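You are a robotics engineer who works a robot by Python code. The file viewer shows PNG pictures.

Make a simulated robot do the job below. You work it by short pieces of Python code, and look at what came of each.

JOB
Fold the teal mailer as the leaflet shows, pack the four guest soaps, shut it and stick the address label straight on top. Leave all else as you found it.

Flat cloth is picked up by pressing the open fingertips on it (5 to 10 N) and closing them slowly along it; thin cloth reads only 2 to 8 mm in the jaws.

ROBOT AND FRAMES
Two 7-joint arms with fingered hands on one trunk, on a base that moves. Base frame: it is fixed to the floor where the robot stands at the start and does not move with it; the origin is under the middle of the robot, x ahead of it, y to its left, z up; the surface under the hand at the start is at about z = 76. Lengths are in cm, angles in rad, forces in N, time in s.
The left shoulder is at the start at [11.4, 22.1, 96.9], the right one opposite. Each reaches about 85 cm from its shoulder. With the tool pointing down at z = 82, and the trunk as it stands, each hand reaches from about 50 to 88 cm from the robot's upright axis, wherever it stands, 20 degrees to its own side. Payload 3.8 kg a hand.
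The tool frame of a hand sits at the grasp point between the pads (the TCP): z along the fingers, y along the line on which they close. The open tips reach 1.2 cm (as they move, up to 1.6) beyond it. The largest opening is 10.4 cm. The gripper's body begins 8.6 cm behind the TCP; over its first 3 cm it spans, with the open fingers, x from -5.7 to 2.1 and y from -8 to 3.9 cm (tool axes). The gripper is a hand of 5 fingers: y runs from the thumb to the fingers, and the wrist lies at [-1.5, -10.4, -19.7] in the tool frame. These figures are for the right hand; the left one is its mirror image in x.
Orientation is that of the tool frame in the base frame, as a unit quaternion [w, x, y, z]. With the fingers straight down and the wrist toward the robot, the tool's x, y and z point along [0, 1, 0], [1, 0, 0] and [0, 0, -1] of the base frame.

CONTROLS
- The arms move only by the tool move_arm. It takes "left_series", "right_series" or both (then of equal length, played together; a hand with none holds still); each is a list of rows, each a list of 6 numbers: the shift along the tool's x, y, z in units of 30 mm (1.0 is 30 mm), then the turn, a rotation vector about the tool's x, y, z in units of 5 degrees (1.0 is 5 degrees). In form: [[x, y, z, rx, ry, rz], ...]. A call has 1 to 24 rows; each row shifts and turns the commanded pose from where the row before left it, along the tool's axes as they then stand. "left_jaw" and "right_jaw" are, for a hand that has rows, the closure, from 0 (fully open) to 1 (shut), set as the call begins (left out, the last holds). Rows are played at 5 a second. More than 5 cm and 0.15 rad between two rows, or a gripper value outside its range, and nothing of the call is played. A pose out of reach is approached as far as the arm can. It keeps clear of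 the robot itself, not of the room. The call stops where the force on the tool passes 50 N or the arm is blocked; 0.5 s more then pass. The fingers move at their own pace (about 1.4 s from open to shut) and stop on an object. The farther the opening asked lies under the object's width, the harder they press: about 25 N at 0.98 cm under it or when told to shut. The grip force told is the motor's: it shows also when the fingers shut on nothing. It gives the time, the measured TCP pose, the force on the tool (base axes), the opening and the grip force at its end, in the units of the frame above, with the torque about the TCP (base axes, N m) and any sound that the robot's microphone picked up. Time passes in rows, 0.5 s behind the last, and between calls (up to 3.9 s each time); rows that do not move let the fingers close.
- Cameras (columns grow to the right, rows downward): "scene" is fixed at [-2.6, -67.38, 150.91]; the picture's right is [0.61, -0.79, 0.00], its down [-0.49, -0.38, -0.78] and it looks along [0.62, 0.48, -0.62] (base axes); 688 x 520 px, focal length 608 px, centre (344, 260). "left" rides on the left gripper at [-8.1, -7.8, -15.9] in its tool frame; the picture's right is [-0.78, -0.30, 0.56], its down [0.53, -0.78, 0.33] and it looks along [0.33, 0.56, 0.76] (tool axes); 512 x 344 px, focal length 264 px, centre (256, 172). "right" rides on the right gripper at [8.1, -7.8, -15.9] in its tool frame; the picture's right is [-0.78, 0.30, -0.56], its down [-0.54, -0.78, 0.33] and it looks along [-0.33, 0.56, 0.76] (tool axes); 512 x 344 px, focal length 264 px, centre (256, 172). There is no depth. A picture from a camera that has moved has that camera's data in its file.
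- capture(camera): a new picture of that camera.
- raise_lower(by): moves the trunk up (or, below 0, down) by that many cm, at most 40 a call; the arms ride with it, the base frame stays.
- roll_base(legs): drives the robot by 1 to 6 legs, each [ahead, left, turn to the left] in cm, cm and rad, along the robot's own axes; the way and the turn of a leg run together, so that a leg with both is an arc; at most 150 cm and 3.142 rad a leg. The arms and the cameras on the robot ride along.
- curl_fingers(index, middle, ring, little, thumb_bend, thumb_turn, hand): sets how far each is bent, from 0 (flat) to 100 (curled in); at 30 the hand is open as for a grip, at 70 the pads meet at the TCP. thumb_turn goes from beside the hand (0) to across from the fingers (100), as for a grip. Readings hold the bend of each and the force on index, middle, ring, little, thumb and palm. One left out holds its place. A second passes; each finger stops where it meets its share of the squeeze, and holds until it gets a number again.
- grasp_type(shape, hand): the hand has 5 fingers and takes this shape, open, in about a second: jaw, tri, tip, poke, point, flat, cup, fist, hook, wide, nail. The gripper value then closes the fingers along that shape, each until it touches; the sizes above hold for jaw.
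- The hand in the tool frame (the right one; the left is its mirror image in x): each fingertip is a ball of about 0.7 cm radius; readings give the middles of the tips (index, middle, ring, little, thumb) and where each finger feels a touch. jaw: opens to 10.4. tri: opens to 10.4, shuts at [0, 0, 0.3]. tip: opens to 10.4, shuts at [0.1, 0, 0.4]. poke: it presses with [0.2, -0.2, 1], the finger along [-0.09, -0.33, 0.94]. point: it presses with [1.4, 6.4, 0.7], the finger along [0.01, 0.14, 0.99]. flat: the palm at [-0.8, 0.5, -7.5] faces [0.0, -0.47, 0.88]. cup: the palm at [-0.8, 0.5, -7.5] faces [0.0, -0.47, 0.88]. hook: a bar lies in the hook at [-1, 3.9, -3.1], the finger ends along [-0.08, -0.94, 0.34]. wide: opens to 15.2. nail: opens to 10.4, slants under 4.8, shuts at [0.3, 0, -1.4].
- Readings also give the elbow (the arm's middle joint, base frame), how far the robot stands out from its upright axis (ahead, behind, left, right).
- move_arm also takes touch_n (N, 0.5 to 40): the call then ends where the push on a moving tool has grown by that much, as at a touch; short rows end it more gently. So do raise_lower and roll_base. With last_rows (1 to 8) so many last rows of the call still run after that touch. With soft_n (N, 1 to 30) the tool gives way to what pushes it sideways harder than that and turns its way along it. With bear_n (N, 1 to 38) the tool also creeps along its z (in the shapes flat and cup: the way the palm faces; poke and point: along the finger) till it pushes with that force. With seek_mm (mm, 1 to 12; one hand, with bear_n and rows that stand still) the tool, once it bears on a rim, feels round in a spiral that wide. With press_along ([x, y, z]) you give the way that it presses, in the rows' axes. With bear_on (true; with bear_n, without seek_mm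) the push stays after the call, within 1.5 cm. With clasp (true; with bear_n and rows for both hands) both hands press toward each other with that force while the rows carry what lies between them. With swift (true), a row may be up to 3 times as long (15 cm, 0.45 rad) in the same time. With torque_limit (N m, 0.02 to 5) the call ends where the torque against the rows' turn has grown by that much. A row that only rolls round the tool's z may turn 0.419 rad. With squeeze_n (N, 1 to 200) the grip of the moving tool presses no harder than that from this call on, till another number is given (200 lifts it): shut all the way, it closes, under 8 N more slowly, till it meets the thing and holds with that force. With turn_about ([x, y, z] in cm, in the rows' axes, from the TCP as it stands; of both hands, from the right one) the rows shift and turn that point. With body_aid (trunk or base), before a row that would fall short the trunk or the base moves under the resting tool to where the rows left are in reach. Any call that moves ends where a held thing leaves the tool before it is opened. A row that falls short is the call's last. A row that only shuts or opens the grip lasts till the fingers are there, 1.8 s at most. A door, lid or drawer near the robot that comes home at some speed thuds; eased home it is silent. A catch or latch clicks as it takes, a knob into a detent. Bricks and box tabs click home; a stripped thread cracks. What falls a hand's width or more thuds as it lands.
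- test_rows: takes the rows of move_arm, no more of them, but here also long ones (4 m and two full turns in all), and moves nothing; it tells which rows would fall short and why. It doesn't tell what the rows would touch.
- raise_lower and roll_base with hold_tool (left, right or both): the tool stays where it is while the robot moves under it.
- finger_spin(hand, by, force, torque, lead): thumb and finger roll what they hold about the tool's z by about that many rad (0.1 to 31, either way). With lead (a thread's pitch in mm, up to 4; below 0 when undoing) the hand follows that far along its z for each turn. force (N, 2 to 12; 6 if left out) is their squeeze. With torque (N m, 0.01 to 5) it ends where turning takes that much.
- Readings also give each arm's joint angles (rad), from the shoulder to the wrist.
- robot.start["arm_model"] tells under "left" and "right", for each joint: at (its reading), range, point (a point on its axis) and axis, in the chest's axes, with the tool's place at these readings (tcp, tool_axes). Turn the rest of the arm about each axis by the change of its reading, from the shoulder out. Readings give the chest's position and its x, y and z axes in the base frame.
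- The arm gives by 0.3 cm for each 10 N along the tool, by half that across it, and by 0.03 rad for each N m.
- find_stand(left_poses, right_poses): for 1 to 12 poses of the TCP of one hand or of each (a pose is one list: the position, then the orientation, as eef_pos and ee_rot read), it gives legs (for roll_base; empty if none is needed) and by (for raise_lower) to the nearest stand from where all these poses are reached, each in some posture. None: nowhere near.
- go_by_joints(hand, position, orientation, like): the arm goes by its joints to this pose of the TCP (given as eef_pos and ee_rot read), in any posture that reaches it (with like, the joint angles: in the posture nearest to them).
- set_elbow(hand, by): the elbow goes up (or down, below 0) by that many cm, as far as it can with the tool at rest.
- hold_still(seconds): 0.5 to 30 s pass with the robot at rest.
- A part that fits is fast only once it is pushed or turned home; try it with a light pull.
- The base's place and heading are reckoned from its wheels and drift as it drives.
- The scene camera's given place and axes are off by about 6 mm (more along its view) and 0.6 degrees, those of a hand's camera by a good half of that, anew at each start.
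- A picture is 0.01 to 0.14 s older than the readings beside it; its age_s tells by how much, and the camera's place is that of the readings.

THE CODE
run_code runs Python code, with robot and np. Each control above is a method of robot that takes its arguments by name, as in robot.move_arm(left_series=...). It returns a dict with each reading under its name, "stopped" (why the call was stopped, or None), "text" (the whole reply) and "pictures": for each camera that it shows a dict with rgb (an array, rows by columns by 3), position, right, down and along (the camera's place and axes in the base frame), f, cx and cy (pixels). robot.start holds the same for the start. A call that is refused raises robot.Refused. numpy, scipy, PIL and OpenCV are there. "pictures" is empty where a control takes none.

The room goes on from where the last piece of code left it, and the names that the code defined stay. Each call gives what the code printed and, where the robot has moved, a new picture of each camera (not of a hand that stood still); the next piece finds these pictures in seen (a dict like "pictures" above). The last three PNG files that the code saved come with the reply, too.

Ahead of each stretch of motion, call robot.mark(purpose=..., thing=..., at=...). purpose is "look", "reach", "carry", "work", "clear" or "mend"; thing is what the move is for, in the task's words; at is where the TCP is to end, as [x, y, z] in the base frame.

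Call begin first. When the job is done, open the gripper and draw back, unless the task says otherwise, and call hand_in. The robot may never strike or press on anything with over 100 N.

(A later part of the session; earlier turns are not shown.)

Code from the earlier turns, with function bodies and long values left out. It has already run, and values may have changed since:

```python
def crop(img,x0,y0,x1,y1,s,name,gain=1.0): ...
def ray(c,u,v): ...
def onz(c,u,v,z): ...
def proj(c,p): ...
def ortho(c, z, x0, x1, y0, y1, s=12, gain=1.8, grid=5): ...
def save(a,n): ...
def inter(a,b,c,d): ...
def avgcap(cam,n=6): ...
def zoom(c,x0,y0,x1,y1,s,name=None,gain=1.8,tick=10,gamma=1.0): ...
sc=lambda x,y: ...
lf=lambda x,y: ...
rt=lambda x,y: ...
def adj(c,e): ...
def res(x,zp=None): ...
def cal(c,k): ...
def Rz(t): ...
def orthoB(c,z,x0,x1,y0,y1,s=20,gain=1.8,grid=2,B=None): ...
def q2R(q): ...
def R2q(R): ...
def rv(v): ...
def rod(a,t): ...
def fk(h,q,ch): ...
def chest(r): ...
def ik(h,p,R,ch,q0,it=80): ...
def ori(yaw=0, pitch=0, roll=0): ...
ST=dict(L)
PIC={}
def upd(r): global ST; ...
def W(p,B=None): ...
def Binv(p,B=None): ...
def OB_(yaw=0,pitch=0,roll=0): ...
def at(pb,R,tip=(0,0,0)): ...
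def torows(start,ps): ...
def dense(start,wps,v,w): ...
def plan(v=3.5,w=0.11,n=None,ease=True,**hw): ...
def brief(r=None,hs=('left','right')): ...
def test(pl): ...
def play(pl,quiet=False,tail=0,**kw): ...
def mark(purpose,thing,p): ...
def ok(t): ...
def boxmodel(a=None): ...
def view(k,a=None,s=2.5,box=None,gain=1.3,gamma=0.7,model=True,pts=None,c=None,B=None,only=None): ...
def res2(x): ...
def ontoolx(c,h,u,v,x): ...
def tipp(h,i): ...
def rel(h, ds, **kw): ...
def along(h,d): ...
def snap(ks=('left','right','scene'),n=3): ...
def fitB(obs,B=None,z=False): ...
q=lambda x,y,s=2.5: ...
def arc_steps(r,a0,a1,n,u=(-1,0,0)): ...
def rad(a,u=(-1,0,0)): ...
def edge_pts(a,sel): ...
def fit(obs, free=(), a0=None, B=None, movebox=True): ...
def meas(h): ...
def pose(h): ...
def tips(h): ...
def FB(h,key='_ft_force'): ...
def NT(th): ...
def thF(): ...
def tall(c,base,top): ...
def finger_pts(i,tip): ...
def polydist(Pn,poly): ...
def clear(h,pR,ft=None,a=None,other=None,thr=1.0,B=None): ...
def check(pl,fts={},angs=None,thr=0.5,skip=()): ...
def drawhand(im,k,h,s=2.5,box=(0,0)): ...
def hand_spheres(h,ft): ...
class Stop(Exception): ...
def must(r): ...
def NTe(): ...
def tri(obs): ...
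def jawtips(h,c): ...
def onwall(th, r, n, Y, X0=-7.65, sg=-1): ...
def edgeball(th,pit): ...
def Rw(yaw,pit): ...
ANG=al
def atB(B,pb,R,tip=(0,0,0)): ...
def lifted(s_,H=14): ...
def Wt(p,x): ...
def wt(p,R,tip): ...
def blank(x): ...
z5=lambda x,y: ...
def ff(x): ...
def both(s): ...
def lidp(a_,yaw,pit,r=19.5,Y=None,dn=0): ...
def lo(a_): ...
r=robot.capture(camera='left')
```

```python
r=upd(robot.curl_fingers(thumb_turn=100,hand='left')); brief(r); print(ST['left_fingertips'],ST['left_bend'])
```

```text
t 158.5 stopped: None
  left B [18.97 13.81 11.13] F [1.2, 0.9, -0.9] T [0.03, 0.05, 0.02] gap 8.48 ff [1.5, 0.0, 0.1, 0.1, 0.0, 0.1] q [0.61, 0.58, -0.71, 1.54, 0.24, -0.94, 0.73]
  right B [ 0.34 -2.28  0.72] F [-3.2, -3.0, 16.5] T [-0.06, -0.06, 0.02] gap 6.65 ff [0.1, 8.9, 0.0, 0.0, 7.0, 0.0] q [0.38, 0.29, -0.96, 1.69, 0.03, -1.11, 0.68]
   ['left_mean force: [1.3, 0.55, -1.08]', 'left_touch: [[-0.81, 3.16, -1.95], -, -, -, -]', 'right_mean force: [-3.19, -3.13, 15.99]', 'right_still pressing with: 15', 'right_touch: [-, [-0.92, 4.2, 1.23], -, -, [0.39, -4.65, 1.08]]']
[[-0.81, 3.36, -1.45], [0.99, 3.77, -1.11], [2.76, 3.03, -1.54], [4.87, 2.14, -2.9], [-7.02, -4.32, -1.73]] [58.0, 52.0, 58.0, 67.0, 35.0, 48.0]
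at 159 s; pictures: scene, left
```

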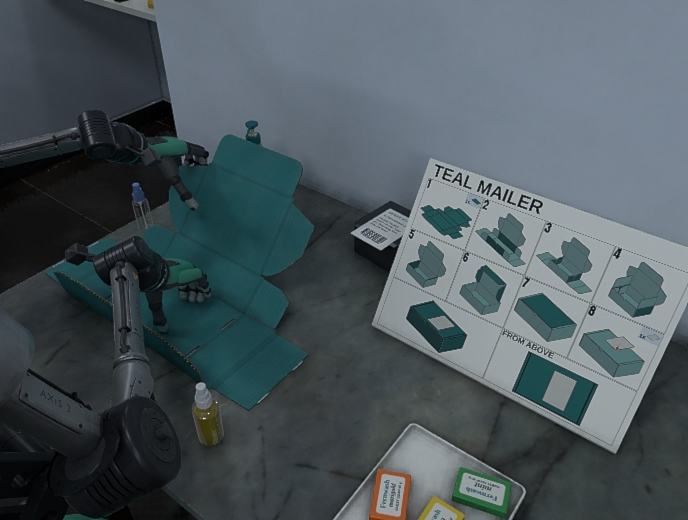

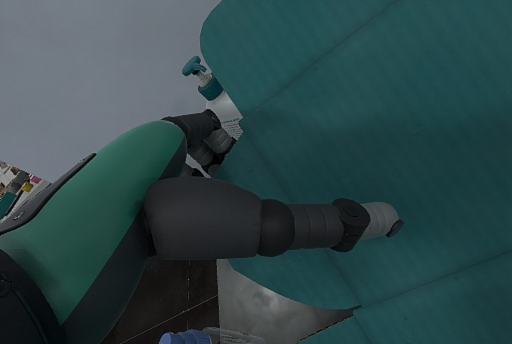

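```python
TI=tipp('left',0)
def lo(a_): return (np.interp(a_,[46,88,148],[0,-6,-28]),np.interp(a_,[46,88,148],[13,10,-10]))
seq=[54,64,74,83,88,88,82,72,62,53,48]
pl={'left':[lidp(a_,*lo(a_),19.5,13.2) for a_ in seq]}
check(pl,{},[dict(ANG,B=a_) for a_ in seq],0.5,skip=('wL',)); t=test(pl)
if ok(t):
    mark('work','mailer back wall',pl['left'][4][0]); r=play(pl); print(ST['left_fingertips'],ST['left_bend'])
    snap(); save(view('left',model=True,a=dict(ANG,B=48)),'left.png'); save(view('scene',s=4,box=(80,100,380,400),a=dict(ANG,B=48)),'z.png')
```

```text
check left {}
test 11 rows: every row is in reach
left fingertips at the last pose, as now bent (base frame): [[64.1, 18.7, 90.2], [64.5, 20.5, 89.9], [63.8, 22.3, 90.3], [62.5, 24.3, 91.4], [56.5, 12.4, 88.8]]
t 162.0 stopped: None
  left B [18.61 14.02 11.68] F [0.4, 0.2, -0.6] T [0.02, 0.0, 0.02] gap 6.7 ff [0.4, 0.0, 0.0, 0.0, 0.0, 0.0] q [0.61, 0.6, -0.71, 1.57, 0.26, -0.95, 0.72]
   ['right_still pressing with: 15', 'right_touch: [-, [-0.88, 4.04, 1.25], -, -, [0.36, -4.53, 1.19]]', "left joints allow a turn about the tool's z of: [1.92, -2.094]"]
[[-0.85, 3.29, -1.52], [0.99, 3.77, -1.11], [2.76, 3.03, -1.54], [4.68, 2.14, -2.99], [-0.21, -4.57, 0.49]] [59.0, 52.0, 58.0, 67.0, 32.0, 97.0]
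at 162 s; pictures: scene, left, left.png, z.png
```

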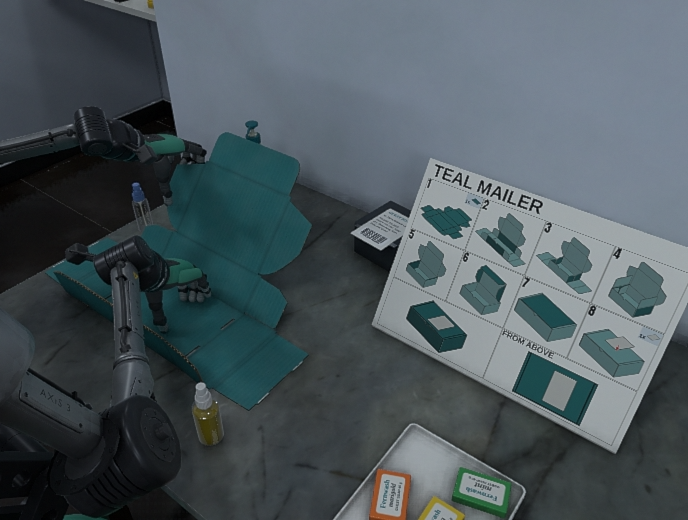

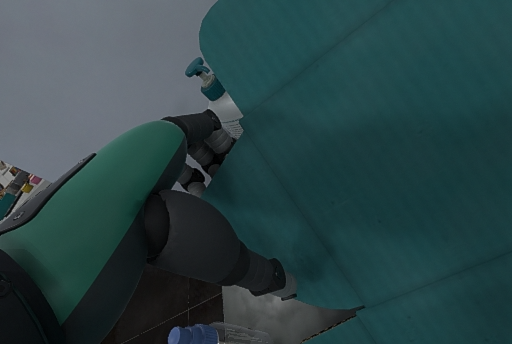

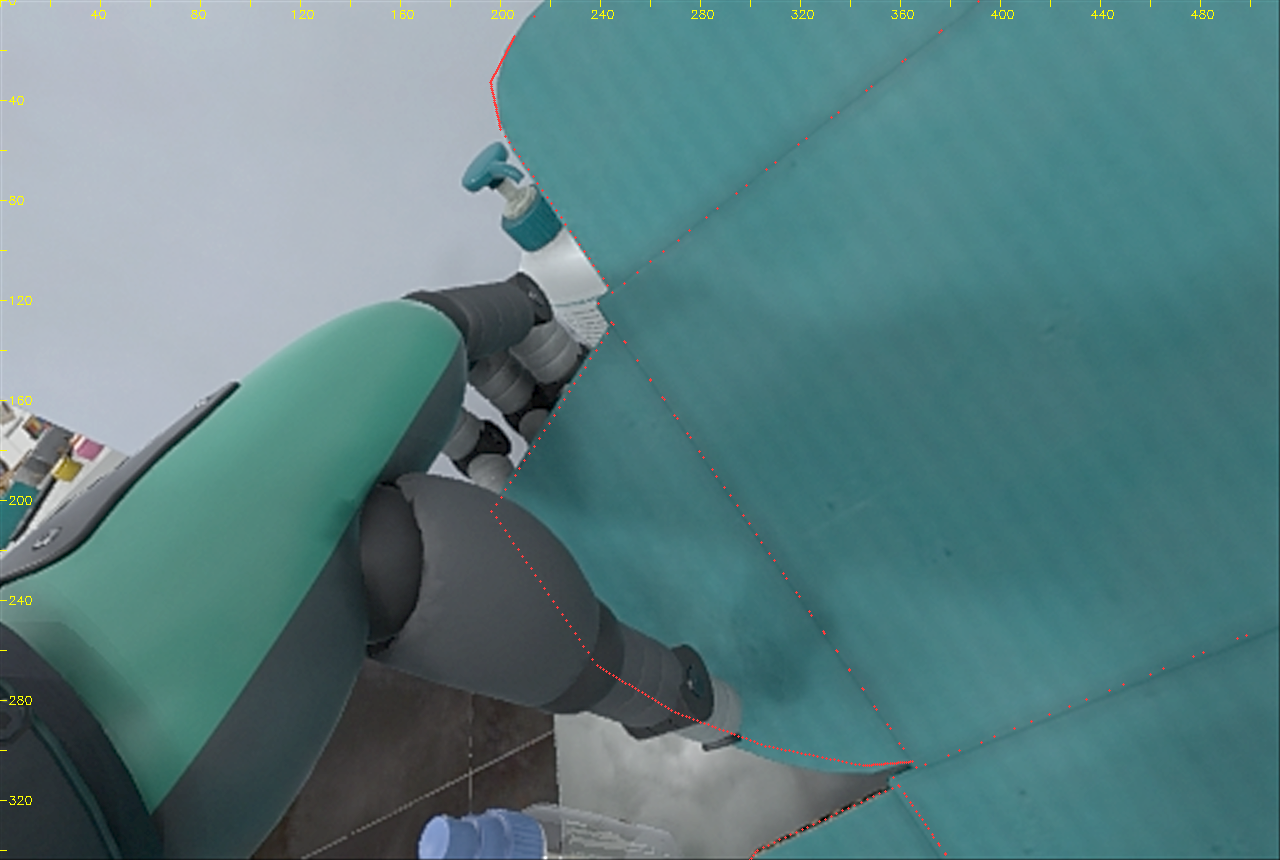

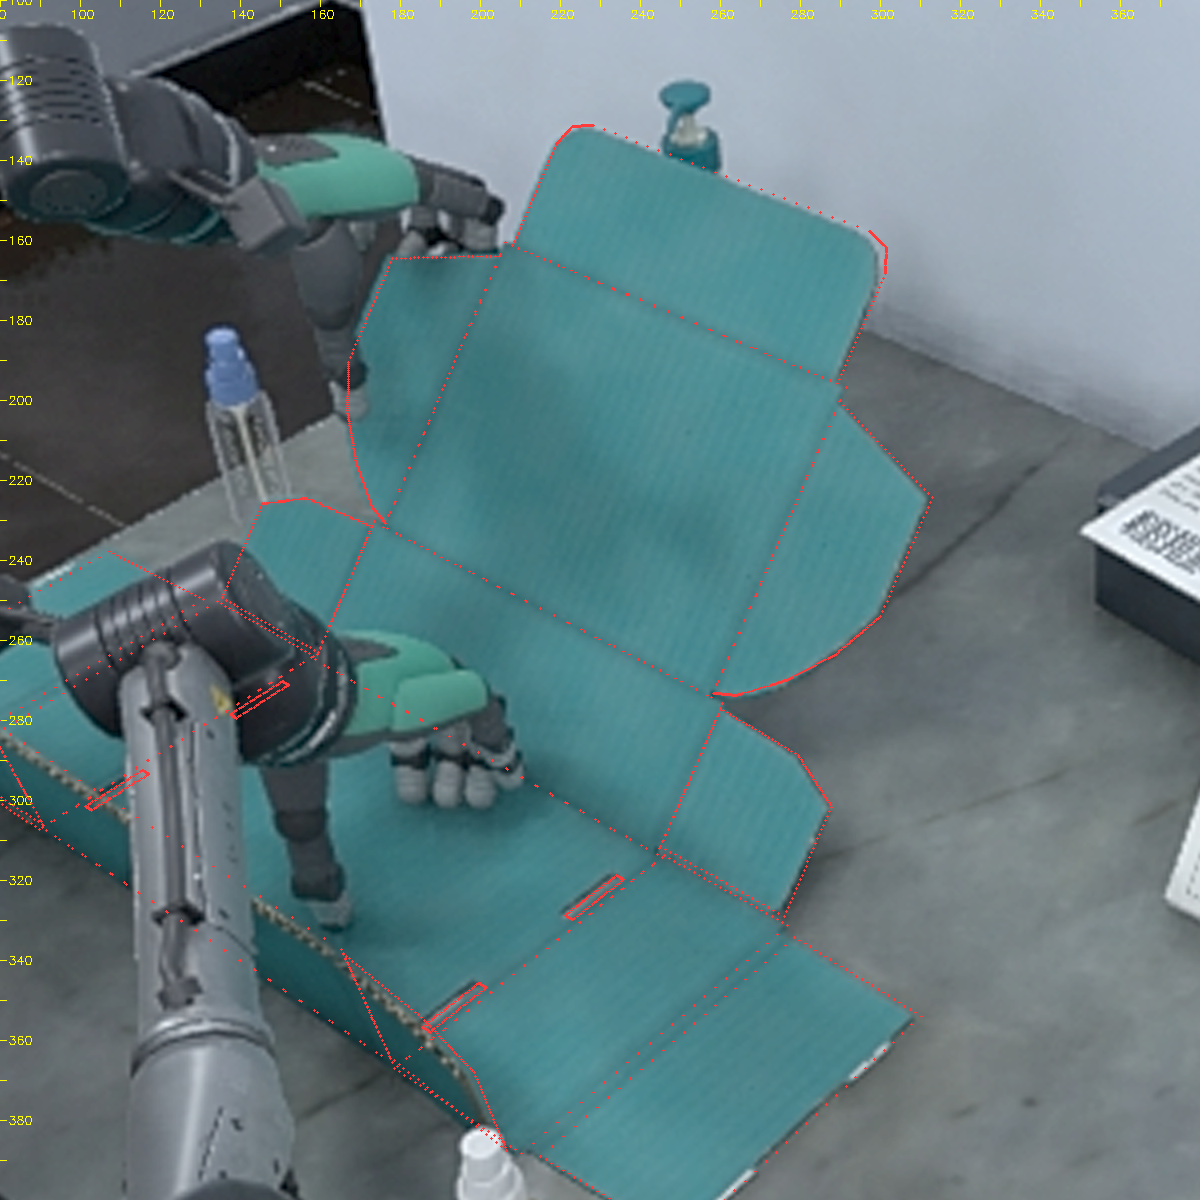

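```python
ANG['B']=48; ANG['F']=80
ft=jawtips('right',0)
wp=[at([0.2,-3.2,3.4],OB_(20,0)),at([-0.3,-12,4.4],OB_(20,0)),at([-0.4,-22.3,3.6],OB_(18,0)),at([-0.4,-23.6,1.6],OB_(18,0))]
pl=plan(3.0,0.1,right=wp); check(pl,{'right':ft},thr=0.6); t=test(pl)
for a_ in (60,90,110,125,140,148): print(a_,clear('right',wp[-1],ft,dict(ANG,B=a_),thr=1.5))
if ok(t):
    mark('reach','mailer side flap',wp[-1][0]); must(play(pl,right_jaw=0.0))
    mark('work','mailer side flap',W([-0.4,-23.6,0.9]))
    r=upd(robot.move_arm(right_series=[[0,0,0,0,0,0]]*4,bear_n=24,bear_on=True)); brief(r); print(tips('right'))
    snap(); save(view('left',model=True),'left.png'); save(view('right',model=True),'right.png')
```

```text
check right {'f1t-table': (0.5, 9), 'f0t-table': (0.5, 9)}
test 10 rows: every row is in reach
right fingertips at the last pose, as now bent (base frame): [[45.8, -16.6, 77.3], [46.5, -18.1, 77.3], [47.0, -19.6, 77.6], [47.8, -20.9, 79.0], [38.4, -19.7, 77.5]]
60 {'f1t-table': 0.5, 'f0t-table': 0.5, 'tht-table': 0.7, 'f2t-table': 1.0}
90 {'f1t-table': 0.5, 'f0t-table': 0.5, 'tht-table': 0.7, 'f2t-table': 1.0}
110 {'f1t-table': 0.5, 'f0t-table': 0.5, 'tht-table': 0.7, 'f2t-table': 1.0}
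125 {'f1t-table': 0.5, 'f0t-table': 0.5, 'tht-table': 0.7, 'f2t-table': 1.0}
140 {'f1t-table': 0.5, 'f0t-table': 0.5, 'tht-table': 0.7, 'f2t-table': 1.0}
148 {'f1t-table': 0.5, 'f0t-table': 0.5, 'tht-table': 0.7, 'f2t-table': 1.0}
t 165.0 stopped: None
  right B [ -0.6  -23.73   1.41] F [-0.6, -0.5, 0.4] T [0.0, 0.0, 0.0] gap 9.86 ff [0.0, 0.0, 0.0, 0.0, 0.1, 0.1] q [0.18, 0.86, -0.7, 1.93, 0.41, -0.86, 0.54]
   ['left_touch: [[-0.78, 3.01, -2.06], -, -, -, -]', "right joints allow a turn about the tool's z of: [2.269, -3.491]"]
t 166.3 stopped: None
  left B [18.39 14.1  11.77] F [1.0, 0.2, -0.1] T [-0.01, 0.01, 0.02] gap 6.9 ff [0.6, 0.1, 0.0, 0.1, 0.1, 0.1] q [0.61, 0.6, -0.71, 1.57, 0.26, -0.95, 0.72]
  right B [ -0.15 -23.55   0.22] F [-5.4, -4.0, 22.3] T [0.11, -0.91, -0.12] gap 9.75 ff [0.0, 19.8, 0.0, 0.0, 2.9, 0.0] q [0.16, 0.84, -0.69, 1.91, 0.36, -0.82, 0.55]
   ['left_mean force: [0.43, 0.28, -0.4]', 'left_touch: [[-0.81, 3.02, -2.09], -, -, -, -]', 'right_mean force: [-2.5, -1.72, 13.33]', 'right_still pressing with: 24', 'right_touch: [-, [-0.82, 5.91, 1.08], -, -, [-0.02, -6.07, 0.69]]', "right joints allow a turn about the tool's z of: [2.443, -3.491]"]
[[  5.25 -21.16   0.71]
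 [  5.47 -22.92   0.67]
 [  6.2  -24.37   1.21]
 [  6.35 -25.87   2.94]
 [ -5.94 -25.47   0.6 ]]
at 167 s; pictures: scene, right, left.png, right.png
```

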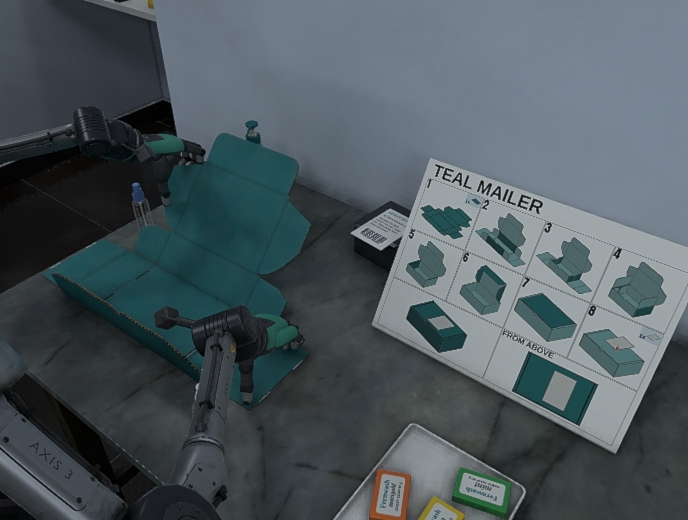

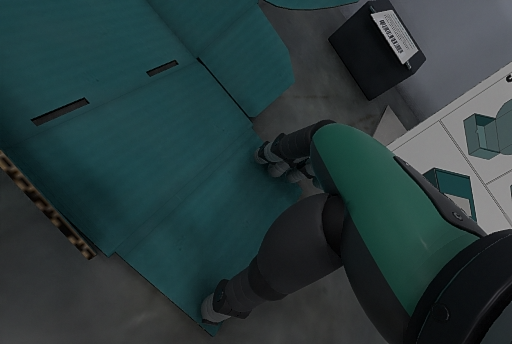

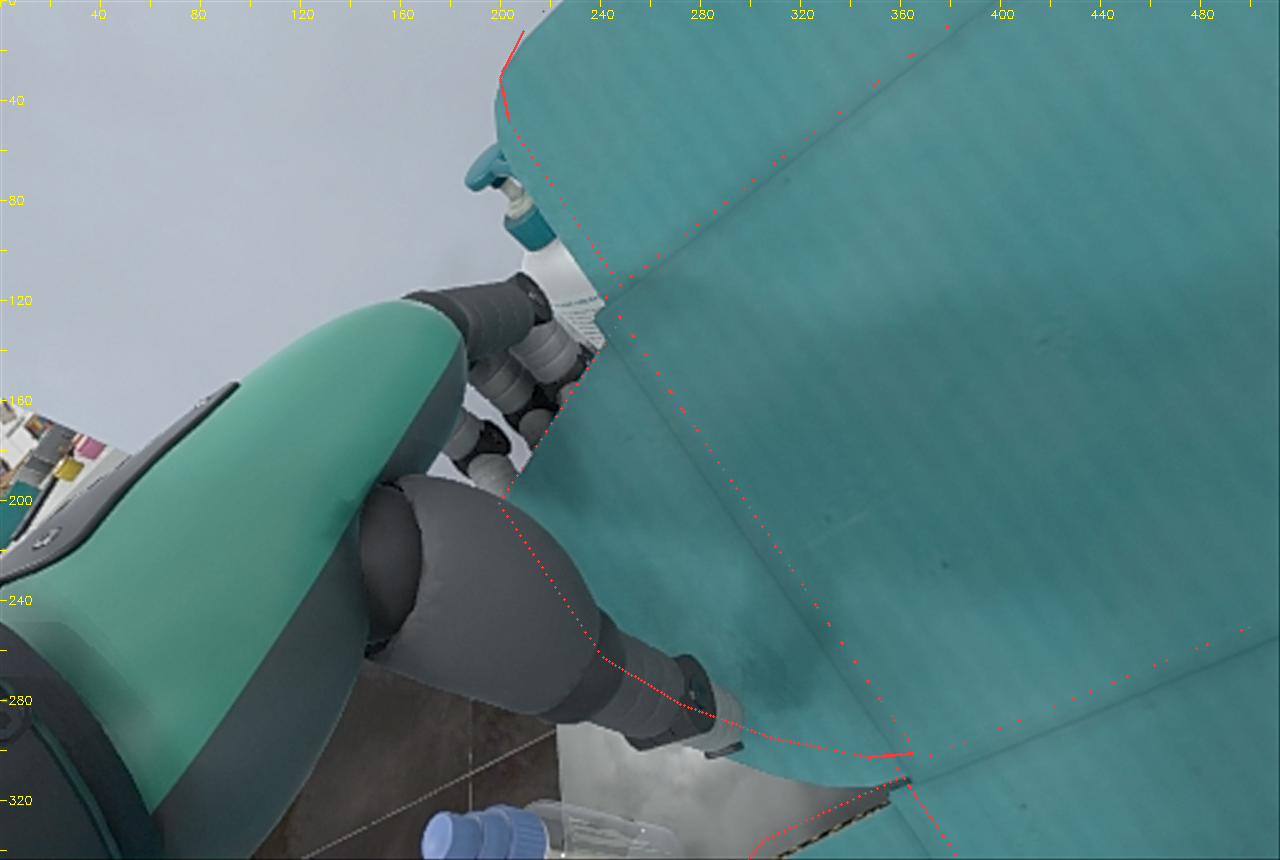

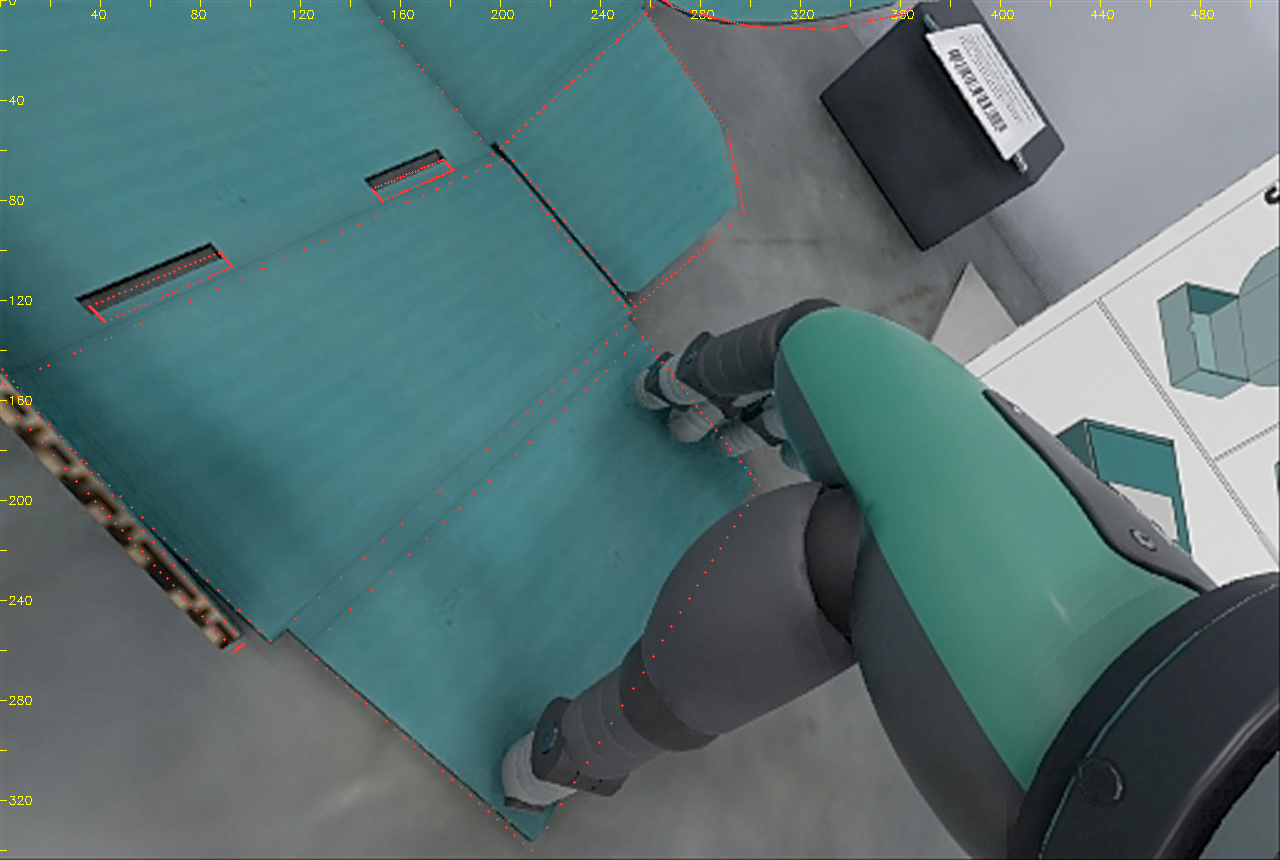

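```python
r=upd(robot.move_arm(right_series=[[0,0,0,-0.25,0,0]]*2+[[0,0,0,0,0,0]],bear_n=24,bear_on=True)); brief(r); print(tips('right'))
snap(); 
b,a=fit([('right','slotR1','c',q(406,171)),('right','slotR-1','c',q(151,280)),('right','base',1,q(494,146)),('right','oR',1,q(271,641)),('right','iR',1,q(532,840)),('left','lid',3,q(910,781)),('left','lid',2,q(596,314))],free=('B',))
BX=b; ANG['B']=a['B']
for a_ in (55,70,85,100,115,130,140,150):
    p=lidp(a_,*lo(a_),19.4,13.2); print(a_,np.round(Binv(p[0]),1),clear('left',p,None,dict(ANG,B=a_),(meas('right'),None),thr=1.0))
```

```text
t 168.0 stopped: None
  left B [18.59 14.11 11.55] F [0.9, -0.4, -0.4] T [-0.03, 0.0, 0.0] gap 6.89 ff [0.3, 0.0, 0.0, 0.1, 0.0, 0.0] q [0.61, 0.6, -0.71, 1.57, 0.26, -0.95, 0.72]
  right B [ -0.22 -23.42   0.14] F [0.7, 0.5, 22.3] T [-0.35, 1.0, 0.08] gap 9.74 ff [0.0, 3.4, 0.1, 0.1, 19.3, 0.0] q [0.16, 0.84, -0.69, 1.91, 0.36, -0.82, 0.55]
   ['left_touch: [[-0.82, 3.03, -2.11], -, -, -, -]', 'right_still pressing with: 24', 'right_touch: [-, [-0.71, 6.98, 1.03], -, -, [0.23, -6.68, 0.56]]', "right joints allow a turn about the tool's z of: [2.443, -3.491]"]
[[  5.28 -20.95   0.6 ]
 [  6.32 -22.31   0.69]
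 [  6.23 -24.15   1.09]
 [  6.4  -25.65   2.82]
 [ -5.86 -25.36   0.56]]
box [42.37  5.68 76.28] 0.022 {'B': np.float64(46.9)} res [ 0.9  0.4  3.3 -0.8 -0.2  3.  -1.6 -3.3 -0.3  0.1  1.6  0.1  0.2  2.3]
55 [16.6 14.1 13.2] {'f2t-wL': -0.1, 'f0t-wL': 0.0, 'f0-wL': 0.5, 'f1t-wL': 0.7}
70 [12.2 14.2 15.8] {'f2t-wL': -0.0, 'f0t-wL': 0.0, 'f1t-wL': 0.7, 'f0-wL': 1.0}
85 [ 7.3 14.3 17.2] {'f0t-wL': 0.0, 'f2t-wL': 0.1, 'f1t-wL': 0.8}
100 [ 2.2 14.6 17.5] {'f0t-wL': 0.0, 'f2t-wL': 0.4, 'f1t-wL': 0.8}
115 [-2.7 14.9 16.5] {'f0t-wL': 0.1, 'f1t-wL': 0.8, 'f2t-wL': 0.8}
130 [-7.  15.2 14.2] {'f0t-wL': 0.1, 'f1t-wL': 0.7, 'f2t-wL': 1.0}
140 [-9.5 15.4 12.2] {'f0t-wL': 0.1, 'f1t-wL': 0.5}
150 [-11.5  15.6   9.6] {'f0t-wL': 0.2, 'f1t-wL': 0.3, 'f2t-wL': 0.9}
at 170 s; pictures: scene
```

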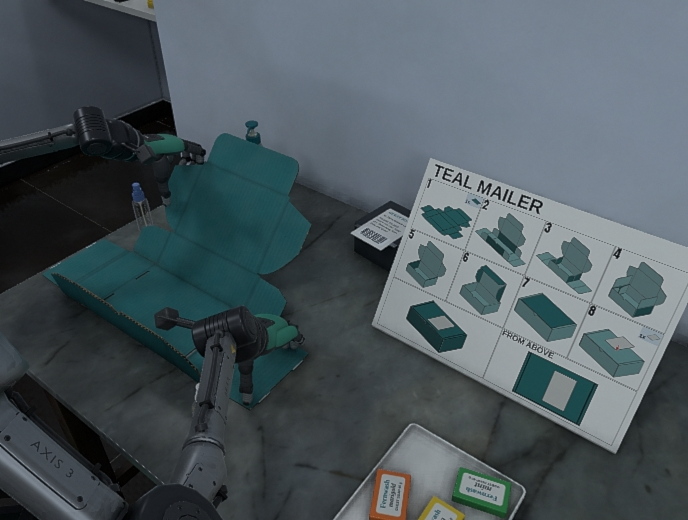

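```python
r=upd(robot.move_arm(right_series=[[0,0,0,0.25,0,0]]+[[0,0,0,0,0,0]],bear_n=25,bear_on=True)); brief(r,('right',))
fF=ST['right_finger forces']
if min(sum(fF[:4]),fF[4])>7:
    seq=[51,59,69,79,89,99,109,118,126,132,136]
    pl={'left':[lidp(a_,*lo(a_),19.4,13.2) for a_ in seq]}; t=test(pl)
    if ok(t):
        mark('work','mailer back wall',pl['left'][-1][0]); r=play(pl,tail=1); brief(None,('right',))
        snap(); A=dict(ANG,B=134); save(view('left',a=A),'left.png'); save(view('right',a=A),'right.png'); save(view('scene',s=4,box=(0,130,330,420),a=A),'z.png')
```

```text
t 173.3 stopped: None
  right B [ -0.17 -23.76   0.22] F [-0.6, -1.3, 25.1] T [-0.08, -0.07, 0.18] gap 9.44 ff [0.0, 13.8, 0.1, 0.1, 11.4, 0.1] q [0.16, 0.84, -0.69, 1.9, 0.37, -0.8, 0.54]
   ['left_touch: [[-0.77, 3.01, -2.1], -, -, -, -]', 'right_still pressing with: 25', 'right_touch: [-, [-0.87, 6.09, 1.07], -, -, [0.38, -6.72, 0.7]]', "right joints allow a turn about the tool's z of: [2.443, -3.491]"]
test 11 rows: every row is in reach
left fingertips at the last pose, as now bent (base frame): [[36.4, 18.7, 90.4], [37.4, 20.2, 90.0], [37.6, 22.1, 90.5], [37.5, 24.2, 92.0], [29.1, 22.4, 89.2]]
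t 176.4 stopped: None
  left B [-8.66 15.27 12.87] F [0.7, -0.1, -0.1] T [-0.02, -0.01, 0.01] gap 6.87 ff [0.8, 0.0, 0.0, 0.0, 0.0, 0.0] q [0.1, 1.32, -0.56, 2.41, 0.69, -0.99, 0.68]
   ['left_touch: [[-1.14, 3.07, -0.82], -, -, -, -]', 'right_still pressing with: 25', 'right_touch: [-, [-0.99, 6.25, 1.12], -, -, [0.41, -6.59, 0.7]]', "left joints allow a turn about the tool's z of: [3.84, -1.047]"]
t 176.4 stopped: None
  right B [ -0.3  -23.85   0.21] F [-1.2, -1.3, 24.8] T [-0.02, -0.08, -0.06] gap 9.44 ff [0.0, 13.3, 0.0, 0.0, 11.3, 0.0] q [0.17, 0.84, -0.69, 1.9, 0.37, -0.81, 0.54]
at 179 s; pictures: scene, left, left.png, right.png, z.png
```

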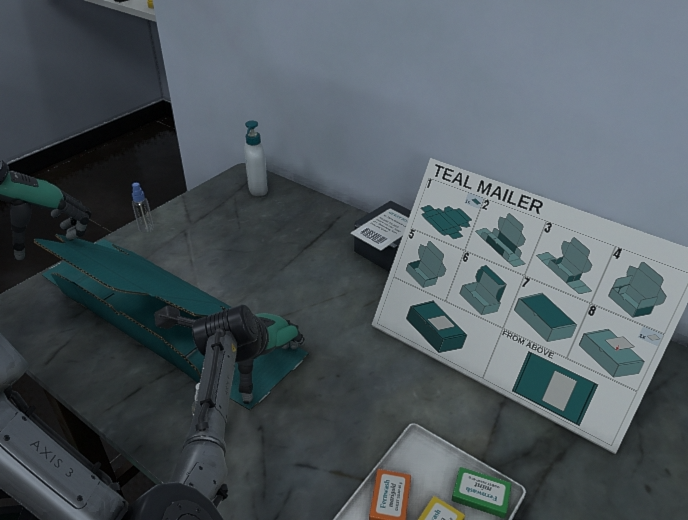

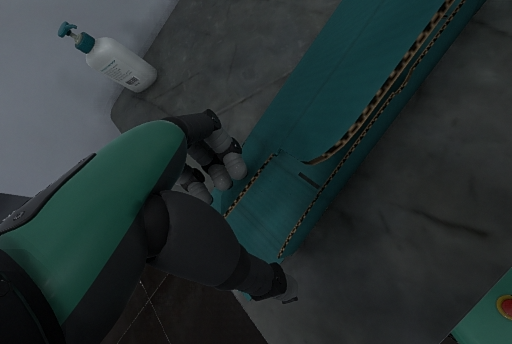

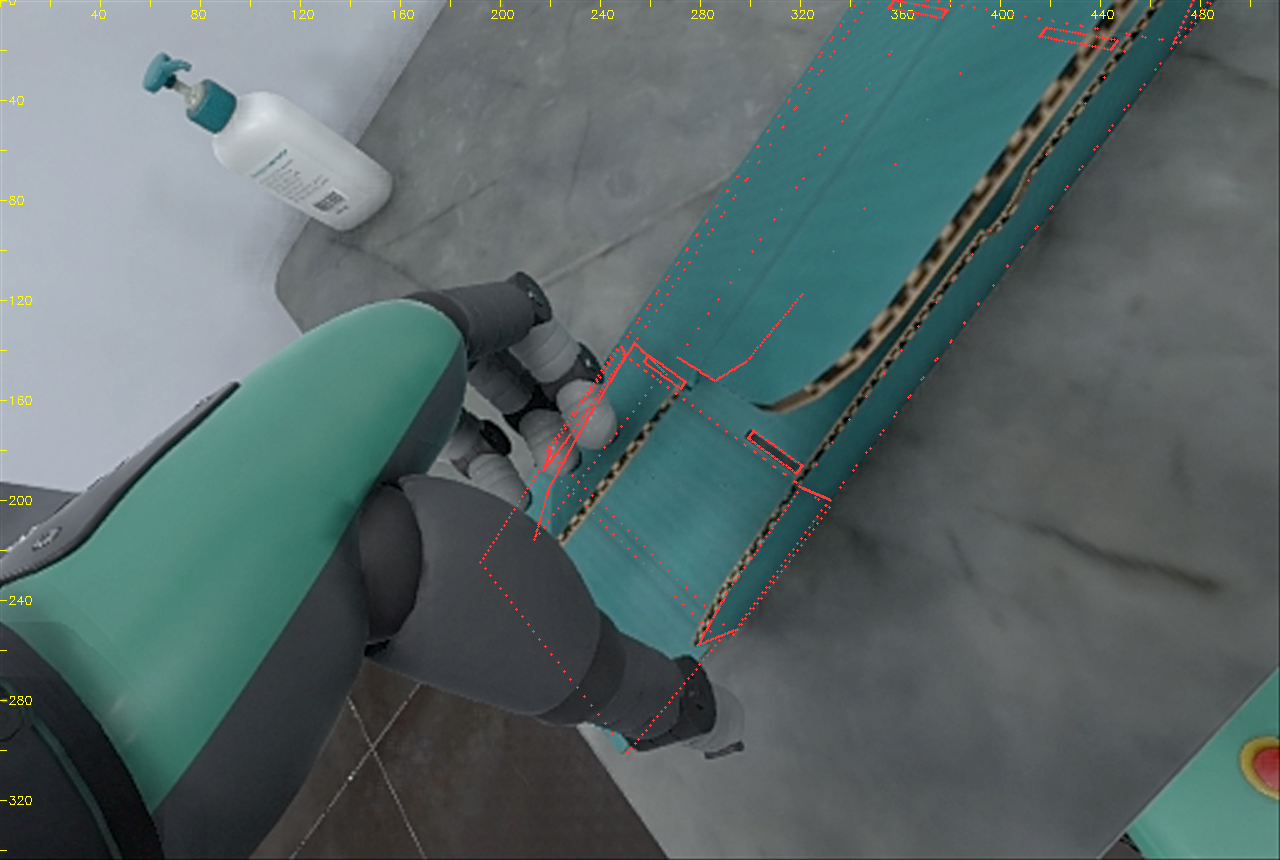

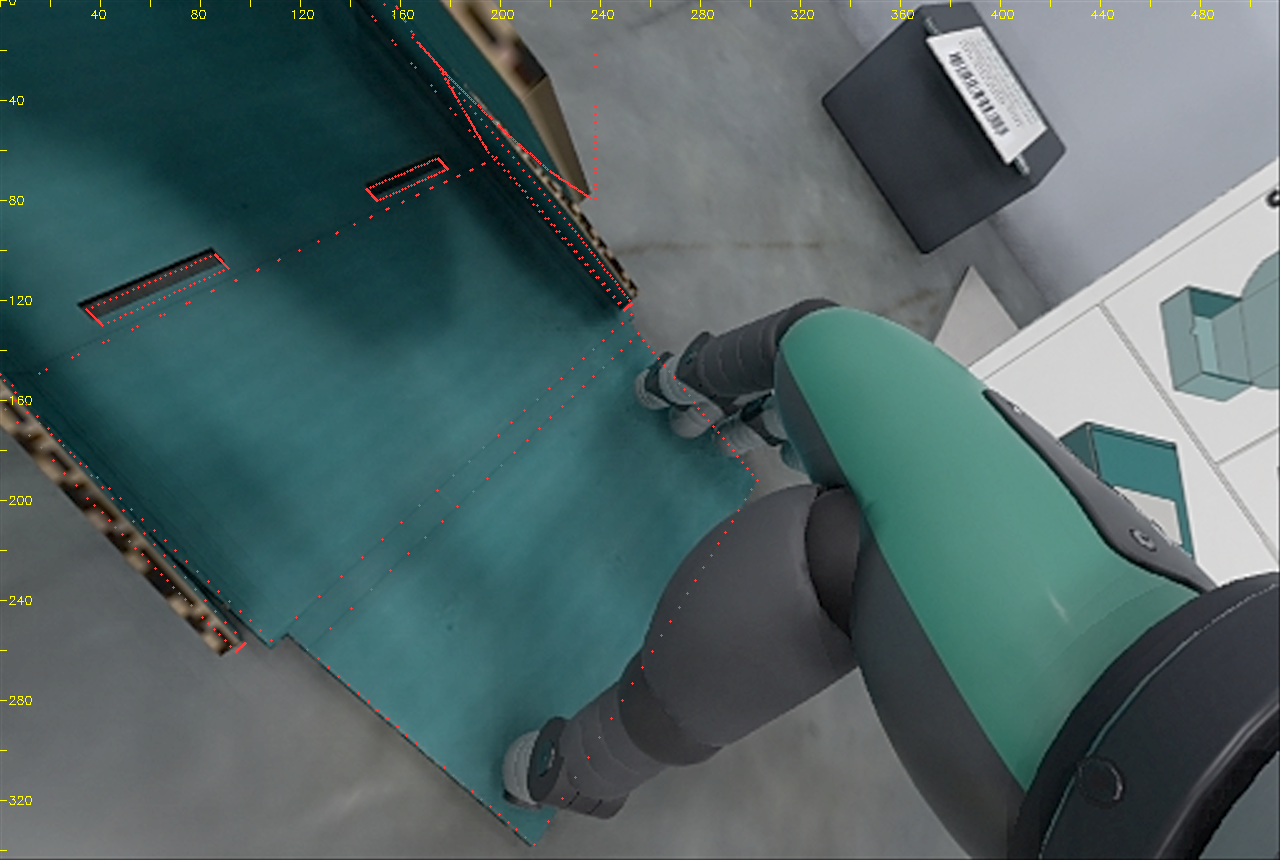

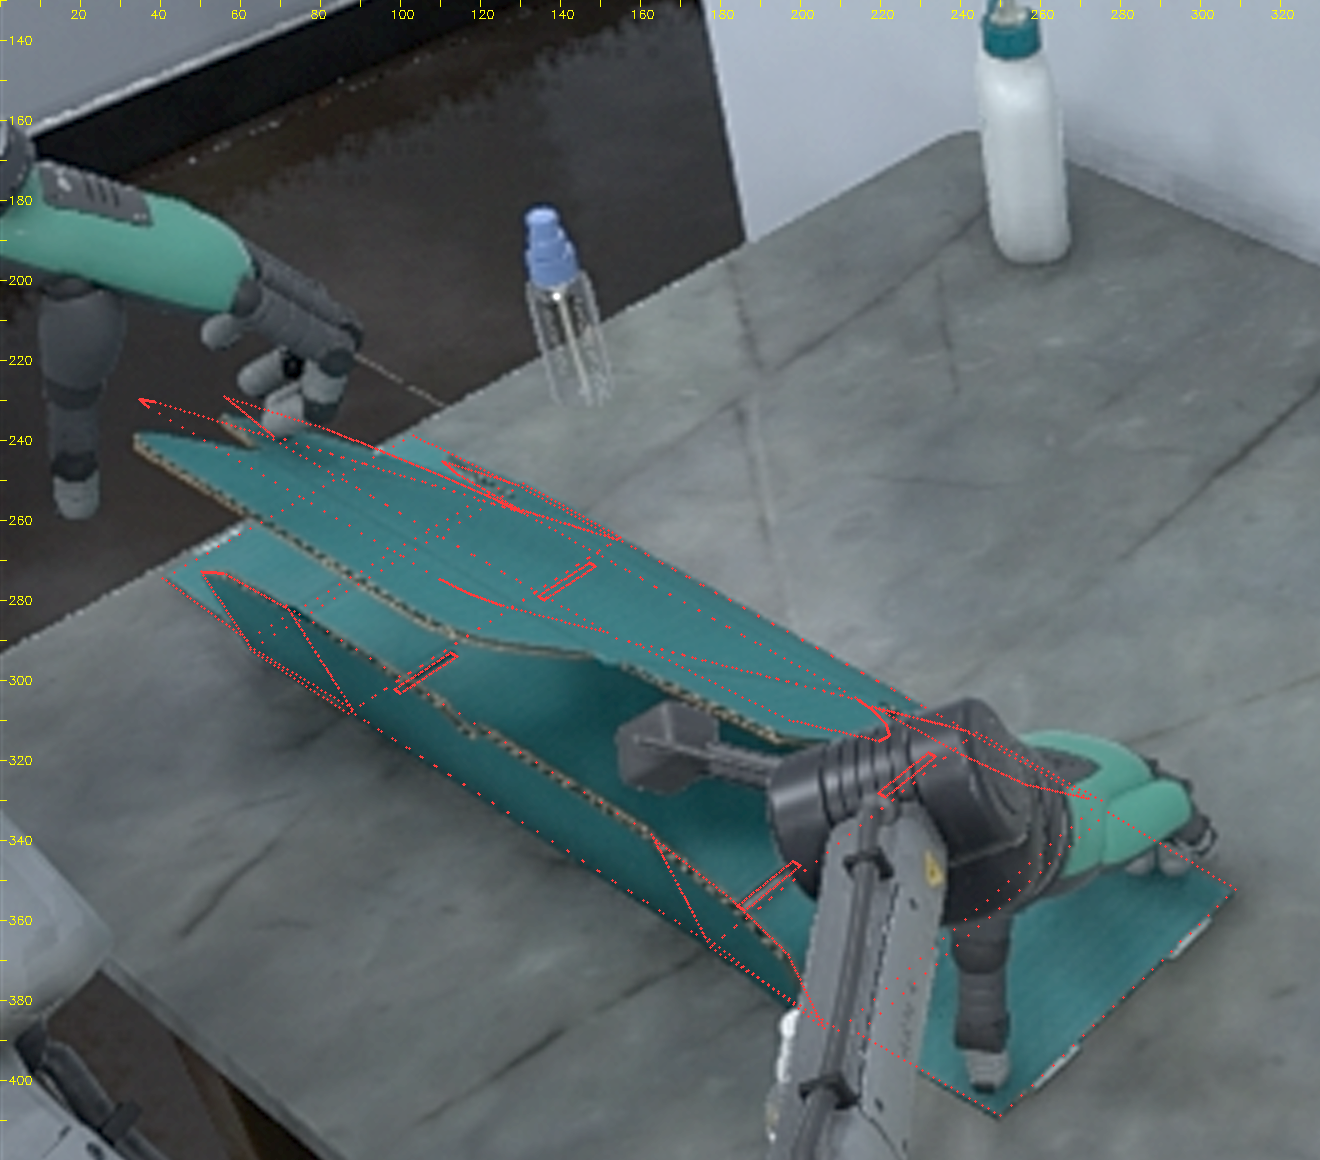

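```python
def lo(a_): return (np.interp(a_,[46,88,136,152],[0,-6,-23.6,-36]),np.interp(a_,[46,88,136,152],[13,10,-6,-8]))
seq=[141,146,150,152,152]
pl={'left':[lidp(a_,*lo(a_),19.2,13.2) for a_ in seq]}; check(pl,{},[dict(ANG,B=141,lid=(a_-141)*1.6) for a_ in seq],0.6,skip=('wL',)); t=test(pl)
if ok(t):
    mark('work','mailer back wall',pl['left'][-1][0]); r=play(pl); print('F',ST['left_finger forces'])
    snap(n=1); PA={k:PIC[k] for k in PIC}
    wp=[lidp(a_,*lo(a_),19.3,13.2) for a_ in (144,132,120,108,96,86)]+[lidp(79,-5,10,20.2,13.8),lidp(80,-4,10,22.8,15.8),at([1.0,20.0,19.0],OB_(-3,6)),at([-5.0,20.0,13.0],OB_(0,0))]
    pl=plan(3.6,0.1,left=wp); t=test(pl)
    if ok(t) and not r['stopped']:
        mark('clear','mailer lid',wp[-1][0]); r=play(pl)
        snap(); A=dict(ANG,B=80); save(view('left',a=A),'left.png'); save(view('right',a=A),'right.png'); save(view('scene',s=4,box=(0,80,330,420),a=A),'z.png')
```

```text
check left {}
test 5 rows: every row is in reach
left fingertips at the last pose, as now bent (base frame): [[33.3, 18.7, 86.3], [34.6, 20.0, 85.8], [35.2, 21.8, 86.4], [35.6, 23.8, 87.9], [26.9, 23.9, 85.4]]
t 182.3 stopped: None
  left B [-11.15  16.03   8.94] F [1.3, -1.1, 1.2] T [-0.03, -0.03, 0.04] gap 6.88 ff [1.6, 0.0, 0.0, 0.0, 0.1, 0.1] q [0.06, 1.36, -0.63, 2.35, 0.76, -0.83, 0.43]
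   ['left_touch: [[-1.09, 2.98, -0.84], -, -, -, -]', 'right_still pressing with: 25', 'right_touch: [-, [-0.82, 6.17, 1.11], -, -, [0.44, -6.52, 0.72]]', "left joints allow a turn about the tool's z of: [3.665, -1.396]"]
F [1.6, 0.0, 0.0, 0.0, 0.1, 0.1]
test 15 rows: every row is in reach
left fingertips at the last pose, as now bent (base frame): [[40.4, 24.8, 90.8], [40.7, 26.6, 90.3], [40.0, 28.3, 90.9], [39.0, 30.2, 92.3], [32.3, 25.2, 88.8]]
t 187.6 stopped: None
  left B [-4.86 19.85 13.01] F [0.6, 0.6, 0.4] T [-0.03, -0.03, -0.02] gap 8.37 ff [0.0, 0.0, 0.1, 0.0, 0.0, 0.0] q [-0.04, 1.3, -0.41, 2.37, 0.46, -1.08, 1.09]
   ['right_still pressing with: 25', 'right_touch: [-, [-0.93, 6.18, 1.04], -, -, [0.41, -6.68, 0.69]]', "left joints allow a turn about the tool's z of: [4.014, -1.047]"]
at 190 s; pictures: scene, left, left.png, right.png, z.png
```

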